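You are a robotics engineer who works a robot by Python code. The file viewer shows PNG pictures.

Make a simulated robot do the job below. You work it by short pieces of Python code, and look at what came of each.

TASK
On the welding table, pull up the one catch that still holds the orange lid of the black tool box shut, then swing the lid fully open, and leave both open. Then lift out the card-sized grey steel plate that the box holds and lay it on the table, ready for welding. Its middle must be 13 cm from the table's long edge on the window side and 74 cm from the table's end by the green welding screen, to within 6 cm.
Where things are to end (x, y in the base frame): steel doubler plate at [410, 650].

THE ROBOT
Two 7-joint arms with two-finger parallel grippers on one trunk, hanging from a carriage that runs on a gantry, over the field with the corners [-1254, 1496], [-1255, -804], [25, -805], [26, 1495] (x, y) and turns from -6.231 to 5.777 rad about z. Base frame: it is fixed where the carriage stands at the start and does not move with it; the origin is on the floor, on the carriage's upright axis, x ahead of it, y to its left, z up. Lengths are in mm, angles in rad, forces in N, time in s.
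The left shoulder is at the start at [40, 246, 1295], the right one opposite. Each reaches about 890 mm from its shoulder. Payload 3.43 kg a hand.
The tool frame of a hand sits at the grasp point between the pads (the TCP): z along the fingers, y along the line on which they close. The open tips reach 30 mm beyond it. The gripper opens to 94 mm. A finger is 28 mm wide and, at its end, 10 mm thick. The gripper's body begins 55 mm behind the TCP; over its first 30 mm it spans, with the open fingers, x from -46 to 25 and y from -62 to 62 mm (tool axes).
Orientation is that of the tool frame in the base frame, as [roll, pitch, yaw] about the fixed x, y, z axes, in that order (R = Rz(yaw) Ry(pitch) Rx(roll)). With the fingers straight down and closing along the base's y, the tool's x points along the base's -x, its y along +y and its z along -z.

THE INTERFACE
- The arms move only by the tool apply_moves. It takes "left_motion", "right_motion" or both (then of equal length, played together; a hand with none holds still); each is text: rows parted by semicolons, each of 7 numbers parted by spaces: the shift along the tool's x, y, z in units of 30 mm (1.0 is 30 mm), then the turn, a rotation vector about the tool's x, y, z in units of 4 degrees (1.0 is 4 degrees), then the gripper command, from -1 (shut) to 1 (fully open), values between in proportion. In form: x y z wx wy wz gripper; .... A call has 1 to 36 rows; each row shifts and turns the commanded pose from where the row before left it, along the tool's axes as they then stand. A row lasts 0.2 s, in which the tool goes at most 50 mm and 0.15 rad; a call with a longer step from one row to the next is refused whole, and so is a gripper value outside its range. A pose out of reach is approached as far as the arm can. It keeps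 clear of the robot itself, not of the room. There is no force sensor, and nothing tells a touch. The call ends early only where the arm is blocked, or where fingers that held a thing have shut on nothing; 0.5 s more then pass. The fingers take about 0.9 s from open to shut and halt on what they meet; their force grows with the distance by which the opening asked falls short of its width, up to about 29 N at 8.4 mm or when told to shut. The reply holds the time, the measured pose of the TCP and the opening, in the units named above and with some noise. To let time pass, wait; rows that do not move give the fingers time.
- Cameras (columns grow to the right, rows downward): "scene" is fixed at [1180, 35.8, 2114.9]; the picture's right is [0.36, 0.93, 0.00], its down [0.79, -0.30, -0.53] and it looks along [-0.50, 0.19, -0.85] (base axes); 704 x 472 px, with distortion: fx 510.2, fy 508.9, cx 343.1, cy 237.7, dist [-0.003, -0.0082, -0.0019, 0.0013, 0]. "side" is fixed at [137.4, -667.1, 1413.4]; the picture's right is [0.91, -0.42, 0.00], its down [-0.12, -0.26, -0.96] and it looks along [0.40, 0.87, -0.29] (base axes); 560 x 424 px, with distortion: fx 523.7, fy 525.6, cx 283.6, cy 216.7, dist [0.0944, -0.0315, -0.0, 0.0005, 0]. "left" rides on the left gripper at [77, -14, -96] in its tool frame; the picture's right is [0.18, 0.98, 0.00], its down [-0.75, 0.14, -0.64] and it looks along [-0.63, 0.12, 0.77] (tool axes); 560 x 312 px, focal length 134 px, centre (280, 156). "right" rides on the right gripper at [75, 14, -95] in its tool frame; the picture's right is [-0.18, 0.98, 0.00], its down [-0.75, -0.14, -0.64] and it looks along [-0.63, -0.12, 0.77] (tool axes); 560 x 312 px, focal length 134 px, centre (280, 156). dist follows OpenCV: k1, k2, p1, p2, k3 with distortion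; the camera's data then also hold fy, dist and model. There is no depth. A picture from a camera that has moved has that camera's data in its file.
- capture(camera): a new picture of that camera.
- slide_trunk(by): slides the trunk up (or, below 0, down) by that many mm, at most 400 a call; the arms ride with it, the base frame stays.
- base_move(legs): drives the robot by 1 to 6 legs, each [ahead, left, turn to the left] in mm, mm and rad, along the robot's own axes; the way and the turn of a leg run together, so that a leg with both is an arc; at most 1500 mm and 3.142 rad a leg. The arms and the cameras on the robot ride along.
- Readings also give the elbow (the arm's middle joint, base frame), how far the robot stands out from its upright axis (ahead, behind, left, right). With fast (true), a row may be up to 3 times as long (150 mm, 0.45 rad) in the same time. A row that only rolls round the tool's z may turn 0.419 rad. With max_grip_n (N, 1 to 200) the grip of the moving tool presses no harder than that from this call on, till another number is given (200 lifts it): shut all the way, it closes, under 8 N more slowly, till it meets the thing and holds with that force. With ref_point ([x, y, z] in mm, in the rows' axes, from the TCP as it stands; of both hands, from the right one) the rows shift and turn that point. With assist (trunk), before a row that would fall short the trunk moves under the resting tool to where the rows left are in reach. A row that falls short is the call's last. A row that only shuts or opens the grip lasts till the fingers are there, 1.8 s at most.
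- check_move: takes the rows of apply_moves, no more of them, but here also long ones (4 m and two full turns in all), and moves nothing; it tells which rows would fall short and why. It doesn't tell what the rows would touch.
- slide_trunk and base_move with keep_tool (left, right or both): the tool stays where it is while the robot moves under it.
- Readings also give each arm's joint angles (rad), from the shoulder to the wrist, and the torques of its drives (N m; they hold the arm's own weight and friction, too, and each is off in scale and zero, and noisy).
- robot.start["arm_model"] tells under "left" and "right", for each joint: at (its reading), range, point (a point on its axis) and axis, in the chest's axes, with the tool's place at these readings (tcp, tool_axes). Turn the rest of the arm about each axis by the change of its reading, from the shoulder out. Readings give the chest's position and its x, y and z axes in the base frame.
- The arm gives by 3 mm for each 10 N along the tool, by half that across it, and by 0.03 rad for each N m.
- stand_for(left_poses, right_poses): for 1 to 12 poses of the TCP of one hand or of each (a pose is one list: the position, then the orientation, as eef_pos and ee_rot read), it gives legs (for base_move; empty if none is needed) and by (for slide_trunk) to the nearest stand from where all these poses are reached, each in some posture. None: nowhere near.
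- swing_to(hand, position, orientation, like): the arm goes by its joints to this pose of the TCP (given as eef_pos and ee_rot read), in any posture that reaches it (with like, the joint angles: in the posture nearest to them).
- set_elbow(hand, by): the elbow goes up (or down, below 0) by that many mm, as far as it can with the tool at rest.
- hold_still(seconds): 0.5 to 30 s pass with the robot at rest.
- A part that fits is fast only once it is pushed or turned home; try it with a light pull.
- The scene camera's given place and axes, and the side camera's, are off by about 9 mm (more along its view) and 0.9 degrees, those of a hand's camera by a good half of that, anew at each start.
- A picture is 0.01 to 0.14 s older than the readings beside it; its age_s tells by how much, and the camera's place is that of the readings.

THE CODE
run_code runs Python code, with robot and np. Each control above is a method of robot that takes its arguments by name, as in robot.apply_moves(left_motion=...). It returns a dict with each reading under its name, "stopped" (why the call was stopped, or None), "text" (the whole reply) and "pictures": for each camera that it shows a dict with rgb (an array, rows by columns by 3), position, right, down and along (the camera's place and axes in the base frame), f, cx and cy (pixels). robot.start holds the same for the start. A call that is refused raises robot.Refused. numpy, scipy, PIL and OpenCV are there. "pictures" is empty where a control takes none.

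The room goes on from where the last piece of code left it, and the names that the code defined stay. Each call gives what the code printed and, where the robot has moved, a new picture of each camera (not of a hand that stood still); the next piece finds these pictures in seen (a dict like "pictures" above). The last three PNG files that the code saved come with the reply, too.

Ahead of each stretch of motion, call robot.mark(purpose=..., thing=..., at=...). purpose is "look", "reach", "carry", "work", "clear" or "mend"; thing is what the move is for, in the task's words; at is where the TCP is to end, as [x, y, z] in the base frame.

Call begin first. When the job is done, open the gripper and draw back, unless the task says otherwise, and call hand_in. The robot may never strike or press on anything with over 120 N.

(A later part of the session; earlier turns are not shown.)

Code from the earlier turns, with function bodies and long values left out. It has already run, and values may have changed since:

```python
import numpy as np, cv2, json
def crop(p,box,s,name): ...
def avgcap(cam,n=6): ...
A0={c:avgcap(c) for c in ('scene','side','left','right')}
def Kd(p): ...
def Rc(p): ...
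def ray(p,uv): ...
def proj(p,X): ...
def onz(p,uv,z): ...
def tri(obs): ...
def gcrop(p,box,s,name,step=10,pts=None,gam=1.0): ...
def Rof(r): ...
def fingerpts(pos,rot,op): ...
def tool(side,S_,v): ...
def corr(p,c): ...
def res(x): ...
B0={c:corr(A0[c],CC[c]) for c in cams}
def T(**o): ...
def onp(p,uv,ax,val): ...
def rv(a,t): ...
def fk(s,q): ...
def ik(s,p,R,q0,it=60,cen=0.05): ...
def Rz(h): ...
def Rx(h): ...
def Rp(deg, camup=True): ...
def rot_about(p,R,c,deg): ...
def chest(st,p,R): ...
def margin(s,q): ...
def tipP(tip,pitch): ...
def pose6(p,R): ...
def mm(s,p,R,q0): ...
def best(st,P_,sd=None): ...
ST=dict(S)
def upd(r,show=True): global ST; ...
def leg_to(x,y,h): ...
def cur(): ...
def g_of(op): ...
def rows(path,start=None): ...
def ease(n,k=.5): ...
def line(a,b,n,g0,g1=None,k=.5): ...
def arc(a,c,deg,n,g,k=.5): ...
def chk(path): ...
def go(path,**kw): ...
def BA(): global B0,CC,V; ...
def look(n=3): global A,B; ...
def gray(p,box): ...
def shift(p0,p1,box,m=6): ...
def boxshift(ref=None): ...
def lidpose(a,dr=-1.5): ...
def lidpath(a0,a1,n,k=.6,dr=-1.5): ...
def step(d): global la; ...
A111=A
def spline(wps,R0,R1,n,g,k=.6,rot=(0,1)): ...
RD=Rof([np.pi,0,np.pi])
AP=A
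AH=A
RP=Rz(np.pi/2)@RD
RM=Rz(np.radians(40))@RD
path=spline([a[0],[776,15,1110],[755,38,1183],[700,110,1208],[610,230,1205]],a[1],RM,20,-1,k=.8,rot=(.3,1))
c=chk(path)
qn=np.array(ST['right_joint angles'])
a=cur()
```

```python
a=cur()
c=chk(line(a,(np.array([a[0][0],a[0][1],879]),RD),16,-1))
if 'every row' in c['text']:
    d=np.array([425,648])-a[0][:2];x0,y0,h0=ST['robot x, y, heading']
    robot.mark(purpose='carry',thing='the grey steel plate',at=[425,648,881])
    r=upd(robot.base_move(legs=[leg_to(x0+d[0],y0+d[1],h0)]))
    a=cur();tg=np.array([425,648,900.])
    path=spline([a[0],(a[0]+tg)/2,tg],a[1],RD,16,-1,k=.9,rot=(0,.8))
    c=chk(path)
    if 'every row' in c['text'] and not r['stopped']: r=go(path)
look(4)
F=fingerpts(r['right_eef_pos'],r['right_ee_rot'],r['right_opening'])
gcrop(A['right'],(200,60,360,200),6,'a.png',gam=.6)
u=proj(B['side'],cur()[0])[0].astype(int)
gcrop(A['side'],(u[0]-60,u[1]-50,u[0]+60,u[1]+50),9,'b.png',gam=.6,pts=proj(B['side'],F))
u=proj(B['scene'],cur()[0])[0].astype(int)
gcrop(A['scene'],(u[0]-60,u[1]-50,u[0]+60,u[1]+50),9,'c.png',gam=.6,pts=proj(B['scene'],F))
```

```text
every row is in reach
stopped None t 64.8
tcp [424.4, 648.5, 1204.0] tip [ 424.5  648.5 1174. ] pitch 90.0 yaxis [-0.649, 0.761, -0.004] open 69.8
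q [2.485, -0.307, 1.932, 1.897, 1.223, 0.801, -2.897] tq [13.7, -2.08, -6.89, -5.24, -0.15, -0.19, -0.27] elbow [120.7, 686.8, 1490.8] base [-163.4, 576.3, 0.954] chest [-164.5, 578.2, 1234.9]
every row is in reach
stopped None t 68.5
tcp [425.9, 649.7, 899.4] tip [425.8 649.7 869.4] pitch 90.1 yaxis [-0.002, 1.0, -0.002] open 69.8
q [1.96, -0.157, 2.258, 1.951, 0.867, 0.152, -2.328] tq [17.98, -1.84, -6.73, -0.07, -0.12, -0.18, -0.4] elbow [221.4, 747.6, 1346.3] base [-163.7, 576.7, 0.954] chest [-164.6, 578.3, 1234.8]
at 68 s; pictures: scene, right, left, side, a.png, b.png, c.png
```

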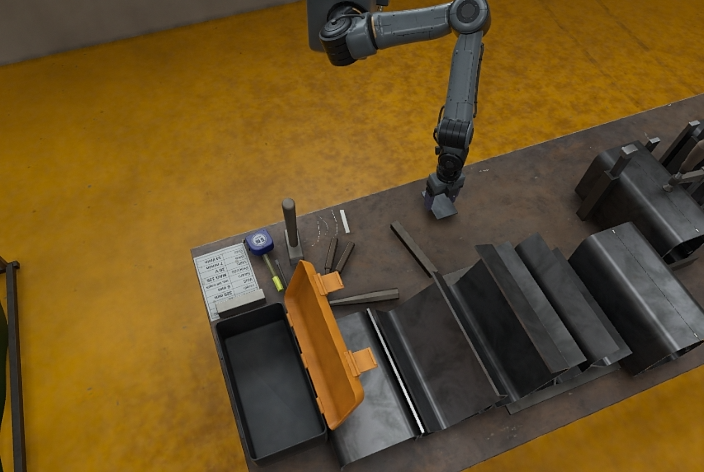

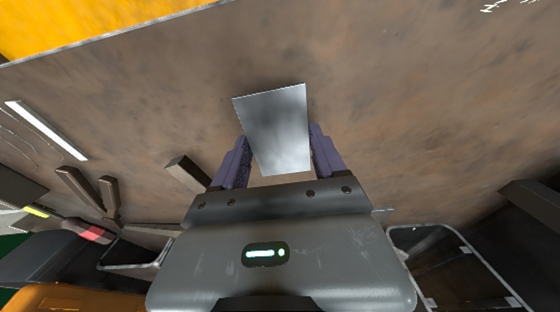

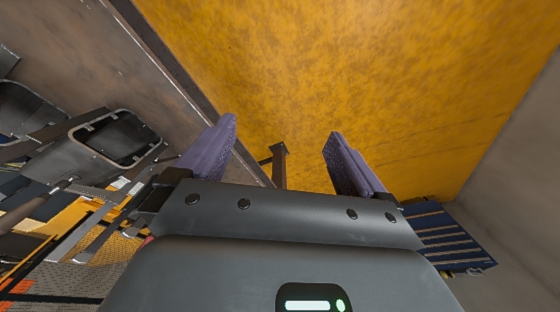

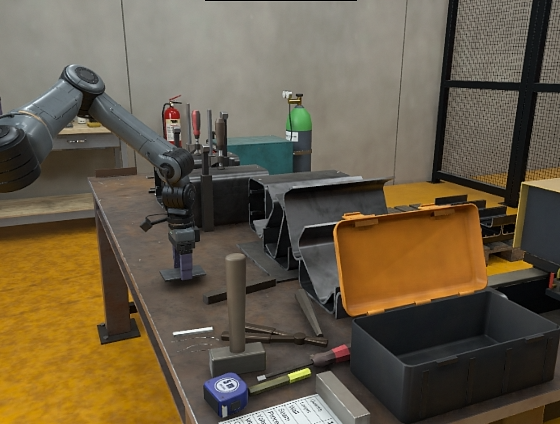

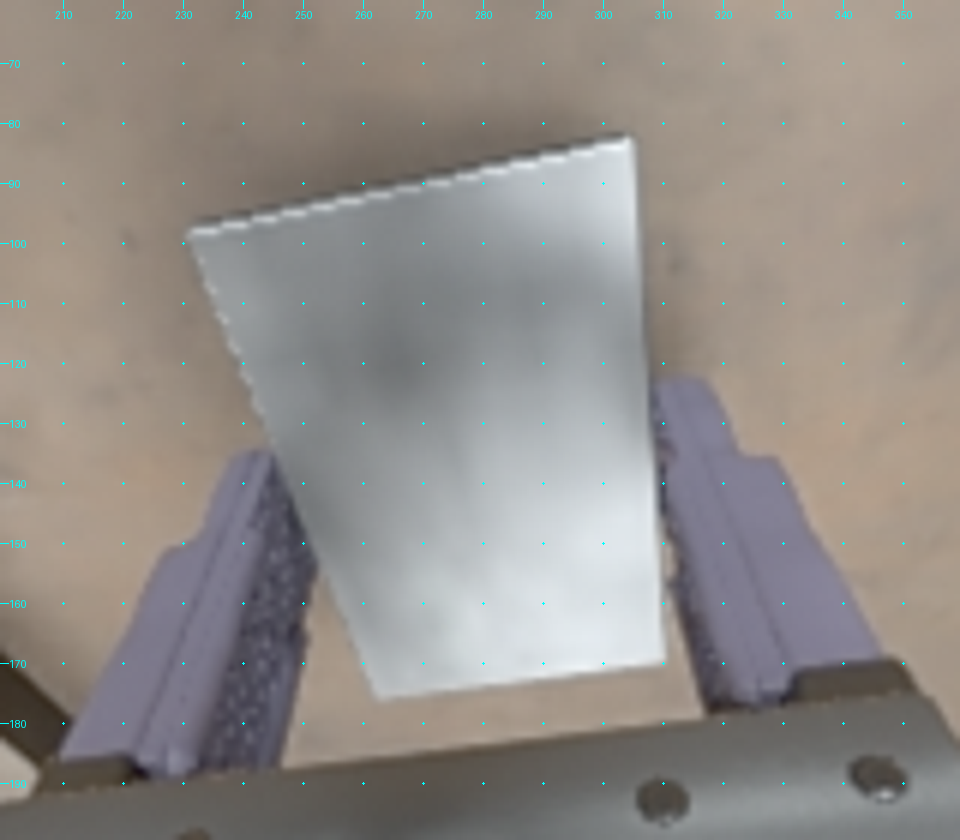

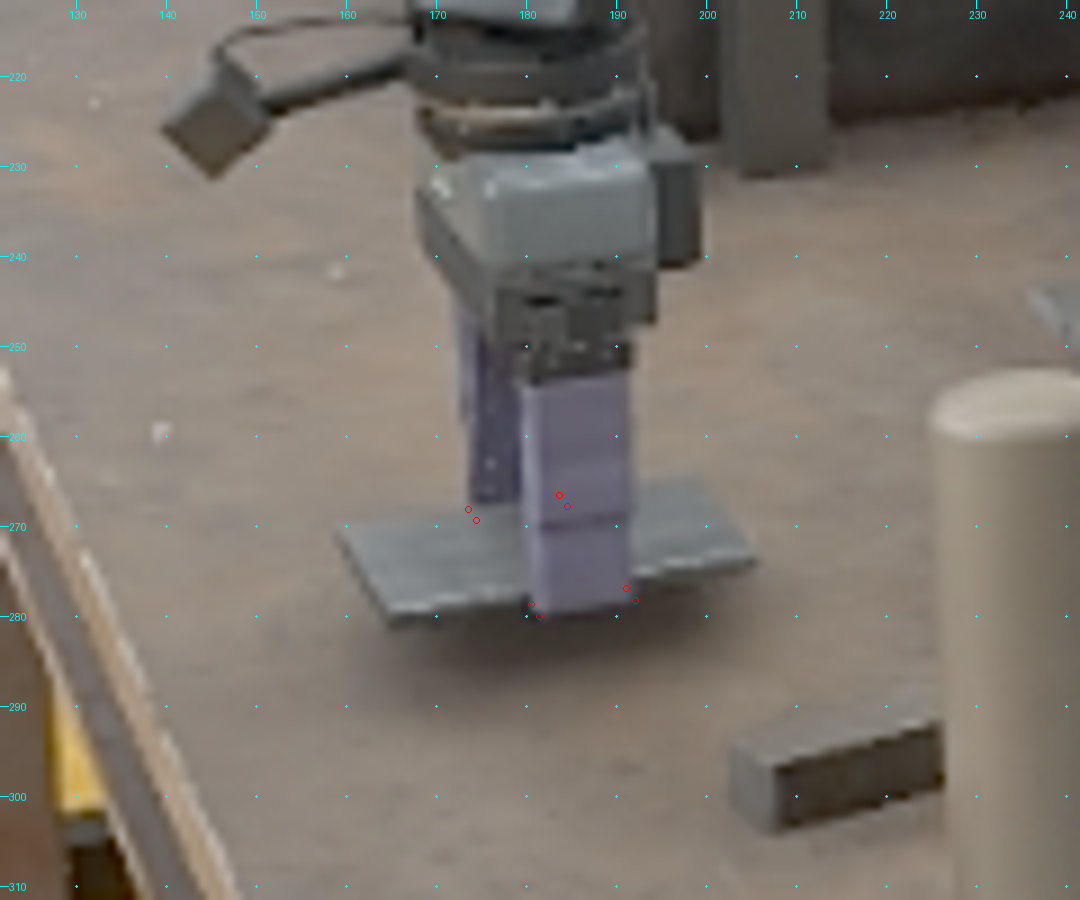

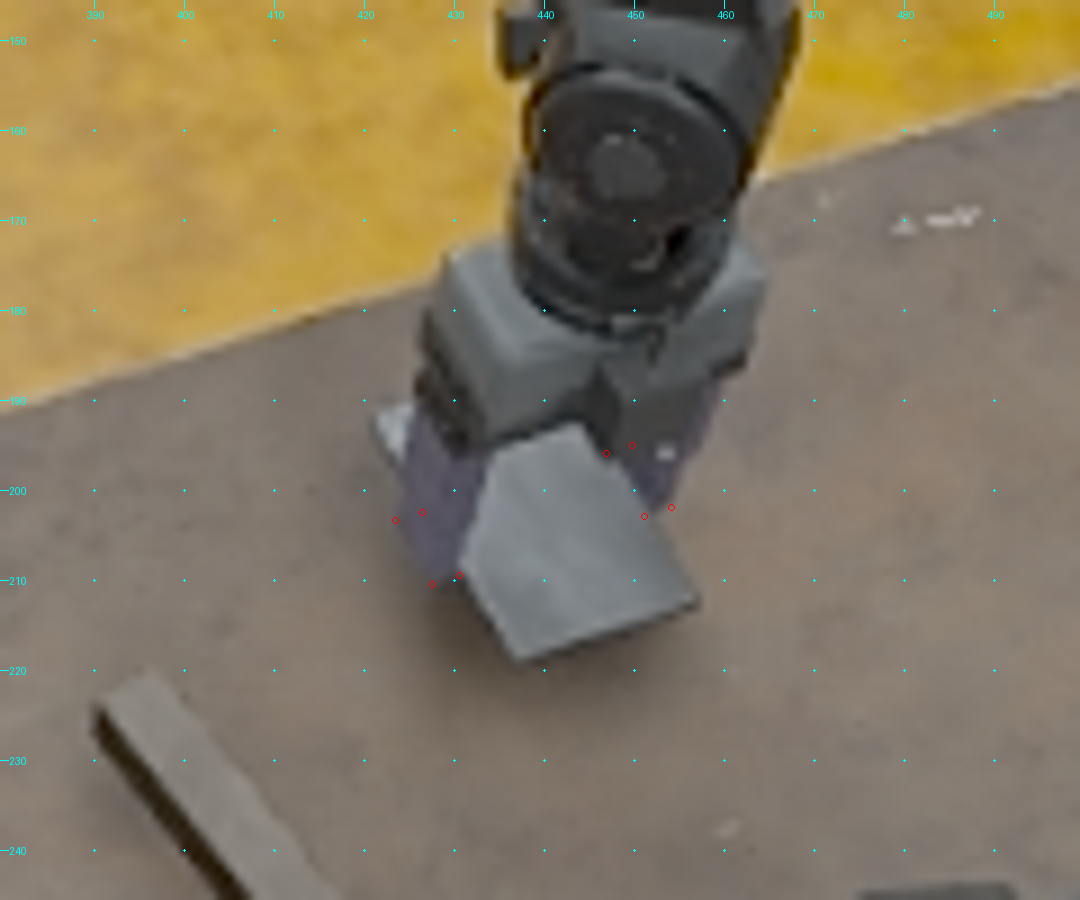

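```python
for z in(847,850,853): print(z,[onz(B['right'],uv,z) for uv in[(100,35),(200,6)]],onz(B['side'],(131,272),z),onz(B['scene'],(400,184.5),z))
print('chalk',tri([(B['right'],(84,158)),(B0['scene'],(347.5,232)),(B0['side'],(212,327.5))]))
a=cur();AD=A
r=go(line(a,(np.array([425.5,649,879.3]),a[1]),6,-1,k=.9))
look(4)
gcrop(A['right'],(200,60,360,200),6,'a.png',gam=.6)
gcrop(A['side'],(140,245,230,310),12,'b.png',gam=.6)
```

```text
847 [array([306.8, 511.9, 847. ]), array([306.5, 606.2, 847. ])] [308.9 769.9 847. ] [305.  578.1 847. ]
850 [array([307.5, 514.8, 850. ]), array([307.2, 607.3, 850. ])] [307.9 762.4 850. ] [307.1 576.8 850. ]
853 [array([308.1, 517.6, 853. ]), array([307.8, 608.4, 853. ])] [307.  754.9 853. ] [309.1 575.5 853. ]
chalk (array([417.4, 356.1, 852.8]), [array([-0.2,  1.1]), array([0.2, 0. ]), array([-0.6,  0.6])])
stopped None t 69.9
tcp [425.9, 648.2, 880.0] tip [425.8 648.2 850. ] pitch 90.0 yaxis [-0.002, 1.0, 0.0] open 69.8
q [1.922, -0.134, 2.288, 1.927, 0.841, 0.119, -2.323] tq [16.28, 0.34, -6.38, -0.1, -0.24, -0.04, -0.23] elbow [228.9, 744.4, 1333.9] base [-163.7, 576.7, 0.954] chest [-163.8, 577.7, 1235.7]
at 70 s; pictures: scene, right, side, a.png, b.png
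```

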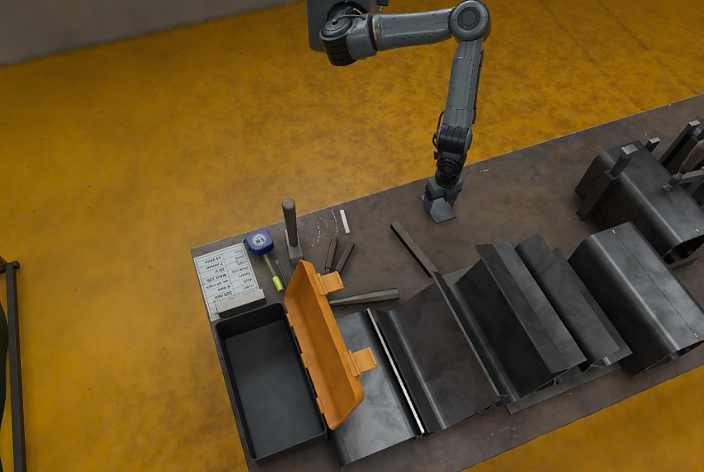

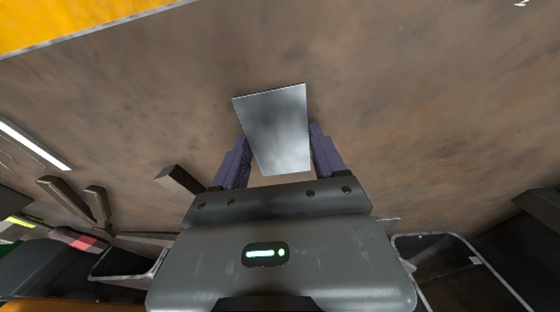

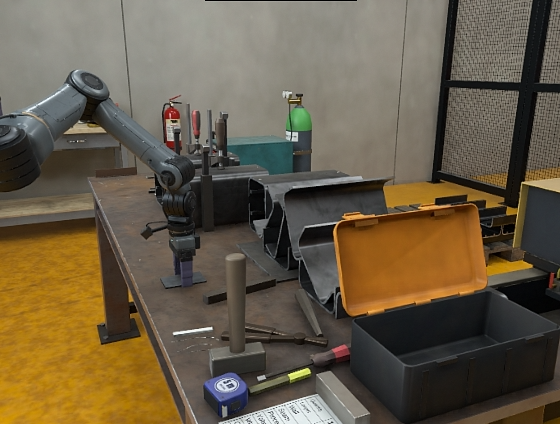

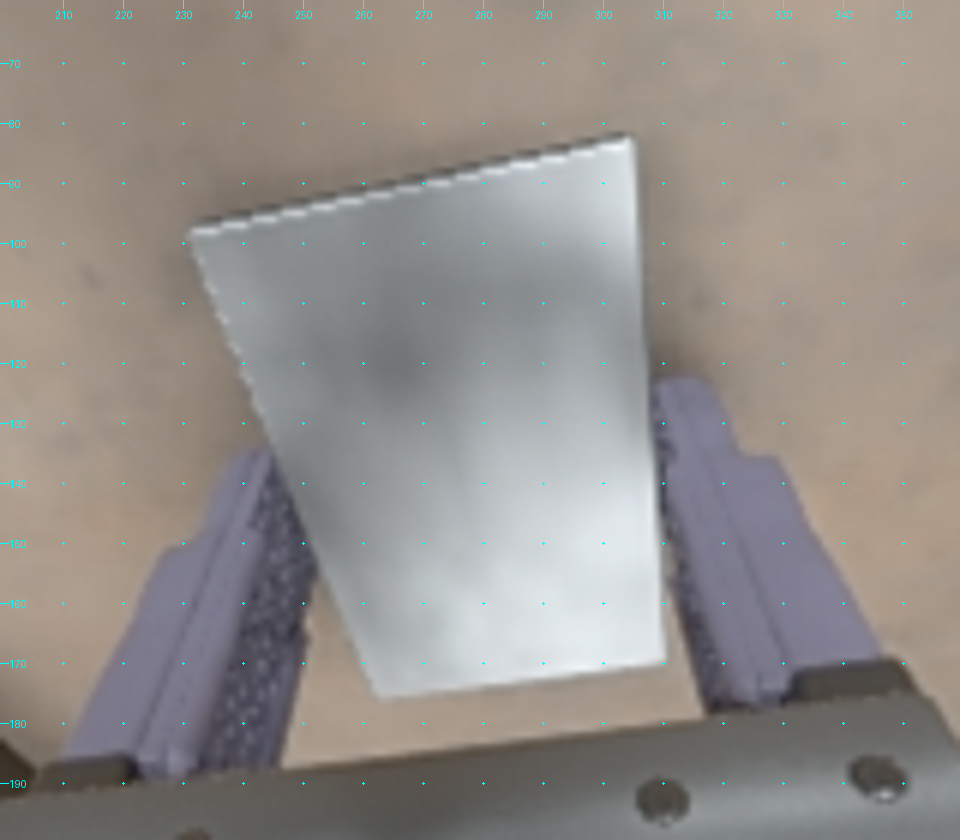

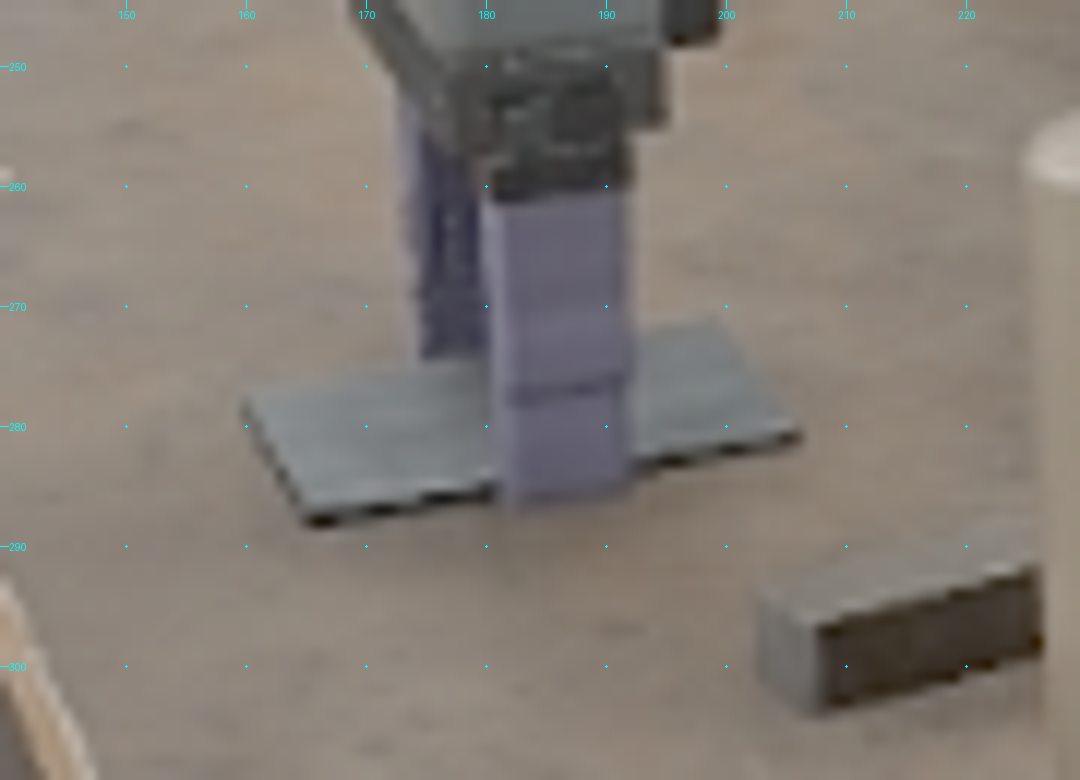

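```python
a=cur();up=(a[0]+[0,0,170],a[1])
robot.mark(purpose='clear',thing='the grey steel plate',at=up[0].tolist())
path=[(*a,g_of(86))]+line(a,up,9,1,k=.8)
c=chk(path)
r=go(path)
look(6)
gcrop(A['scene'],(400,170,480,240),12,'a.png',step=5,gam=.7)
gcrop(A['scene'],(180,180,430,472),4,'b.png',gam=.7)
gcrop(A['side'],(140,190,560,424),3.3,'c.png',gam=.7)
for n,b in {'hammer':(278,194,306,268),'tape':(242,226,276,258),'pliers':(312,234,345,262),'block':(212,284,268,300),'square':(386,216,425,262),'channel':(390,400,440,450)}.items(): print(n,shift(A0['scene'],A['scene'],b))
boxshift(AP);print('lid',shift(AP['scene'],A['scene'],(340,342,382,380)))
```

```text
every row is in reach
stopped None t 72.7
tcp [424.7, 646.7, 1049.9] tip [ 424.6  646.7 1019.9] pitch 90.0 yaxis [-0.0, 1.0, 0.0] open 93.9
q [2.262, -0.26, 2.091, 2.042, 0.99, 0.457, -2.356] tq [15.21, -0.36, -6.81, -3.06, -0.06, 0.01, -0.23] elbow [163.5, 721.0, 1437.1] base [-163.7, 576.7, 0.954] chest [-164.3, 578.3, 1234.5]
hammer (0.0, 0.0, 0.88)
tape (0.0, 0.0, 0.93)
pliers (0.0, 0.0, 0.92)
block (0.0, 0.0, 0.93)
square (0.0, 0.0, 0.96)
channel (0.0, 0.0, 1.0)
far bottom (-0.125, 0.0, 0.99); back bottom (0.0, 0.25, 0.99); keeper (-0.125, 0.0, 0.99); corner (0.0, -0.125, 0.93); 
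lid (0.0, 0.125, 0.98)
at 73 s; pictures: scene, right, side, a.png, b.png, c.png
```

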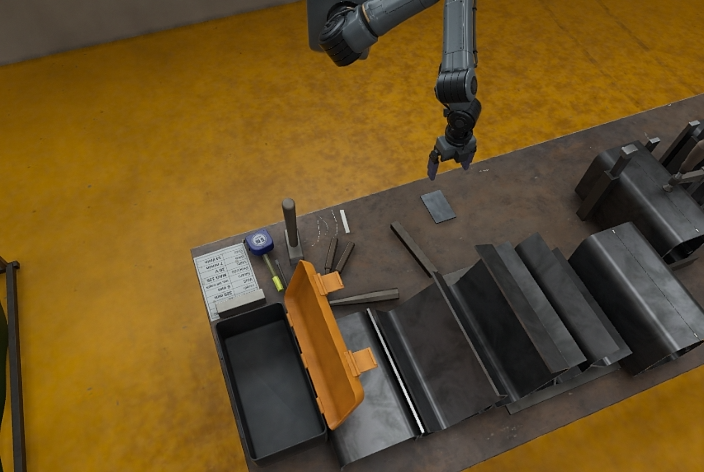

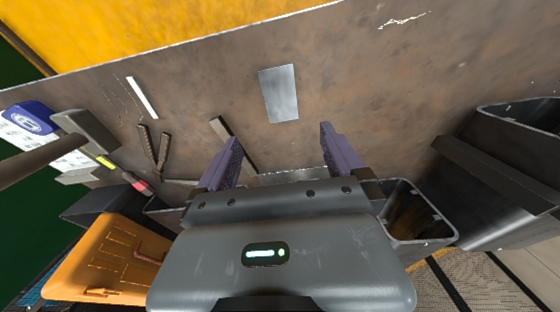

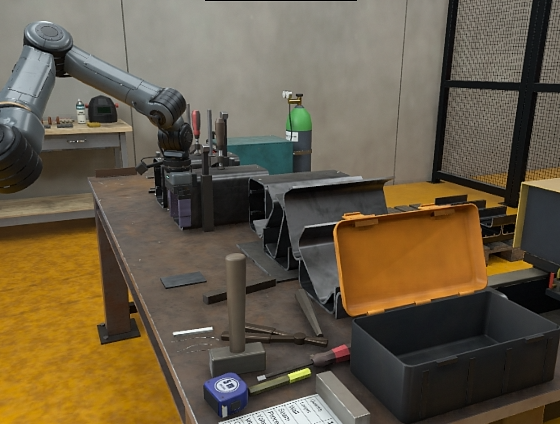

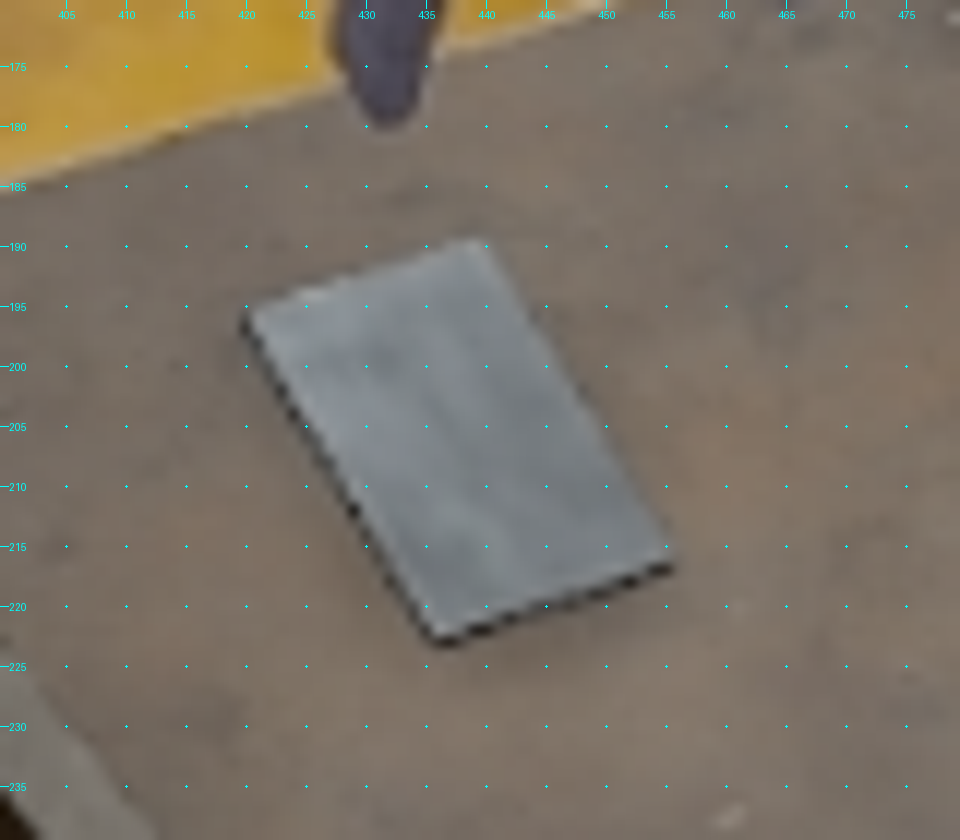

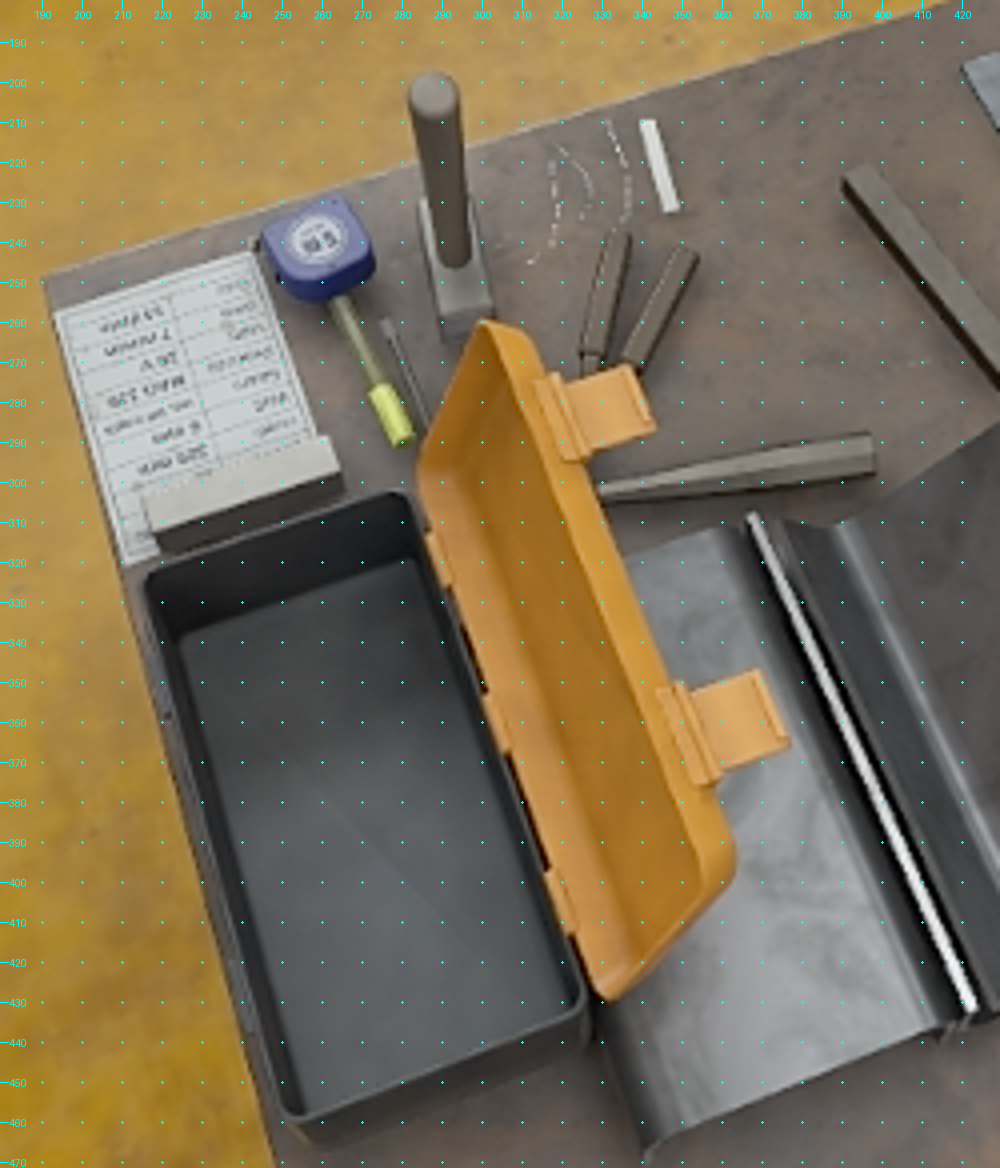

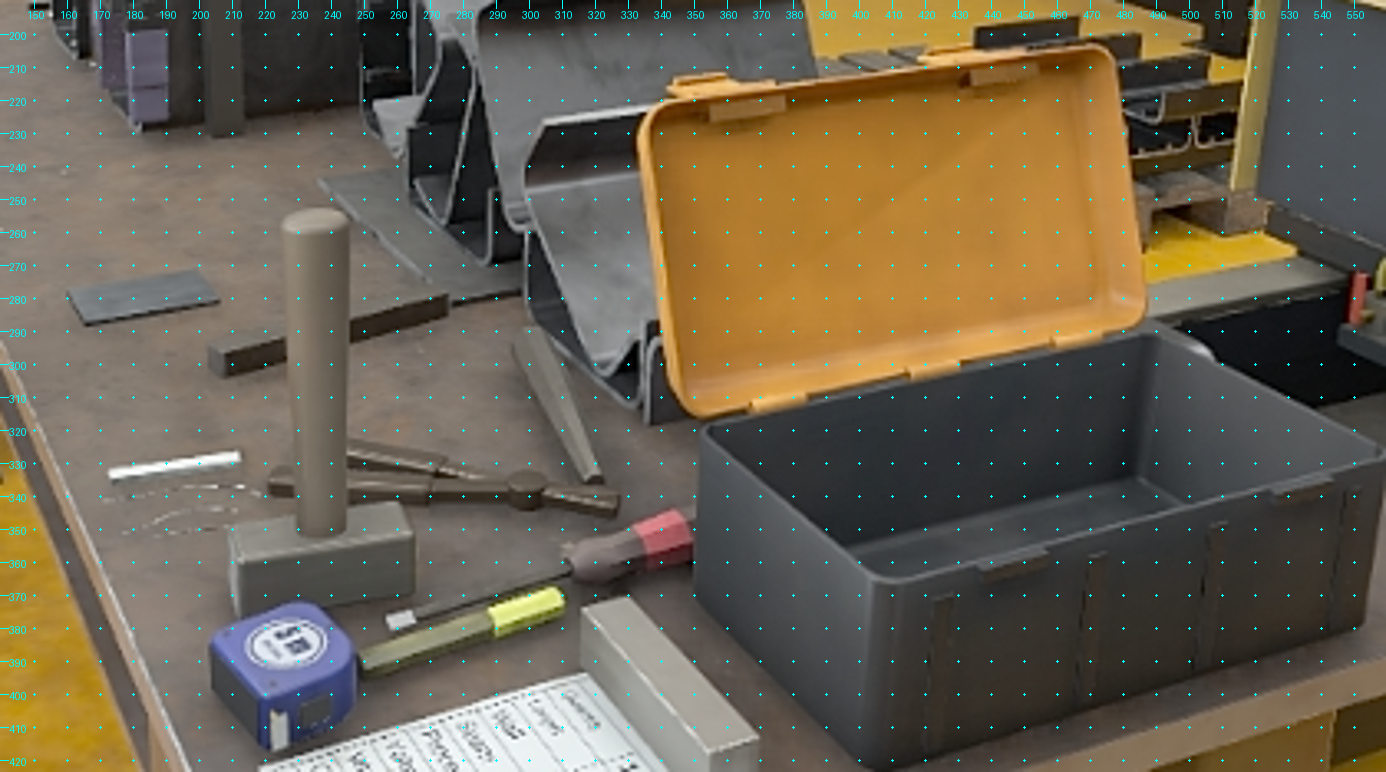

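```python
Q=np.array([onz(B['scene'],uv,855) for uv in[(420.3,195.5),(439.5,189.2),(455.7,216),(436,222.5)]]);c=Q.mean(0)
print('plate',c,'from long edge',c[0]-307.5,'from end',c[1]+93,'from given',np.hypot(c[0]-410,c[1]-650))
def ang(Ax):
    s1=shift(A['scene'],Ax['scene'],(356,344,380,372),8);s2=shift(A['scene'],Ax['scene'],(311,392,326,418));s3=shift(A['scene'],Ax['scene'],(246,446,290,466))
    t=onp(B['scene'],(368.7+s1[0],347.2+s1[1]),0,853);h=onz(B['scene'],(319.5+s3[0],405+s3[1]),957)
    k=shift(A['side'],Ax['side'],(430,352,478,368))
    return s1,s3,k,t,h,np.degrees(np.arcsin((t[1]-h[1])/199))+90-20.8
print(ang(A));print(ang(A111))
print('catch tips (y,z): near',onp(B['scene'],(336.5,270.5),0,662),'far',onp(B['scene'],(368.7,347.2),0,853))
```

```text
plate [426.  648.8 855. ] from long edge 118.54666342732179 from end 741.8411787691655 from given 16.088451566101057
((0.0, 0.0, 1.0), (0.0, 0.0, 1.0), (0.0, 0.0, 1.0), array([ 853. ,  225.9, 1115.4]), array([887.6, 101.7, 957. ]), np.float64(107.81172347680184))
((2.625, -0.25, 0.94), (0.375, -0.375, 0.94), (-1.0, -1.25, 0.96), array([ 853. ,  232. , 1110.9]), array([887.1, 102.8, 957. ]), np.float64(109.70169658944748))
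catch tips (y,z): near [ 662.   227.7 1115.9] far [ 853.   225.9 1115.4]
at 73 s; pictures: none, as the robot has not moved
```

Request:
hand_in()

```text
Handed in.
```

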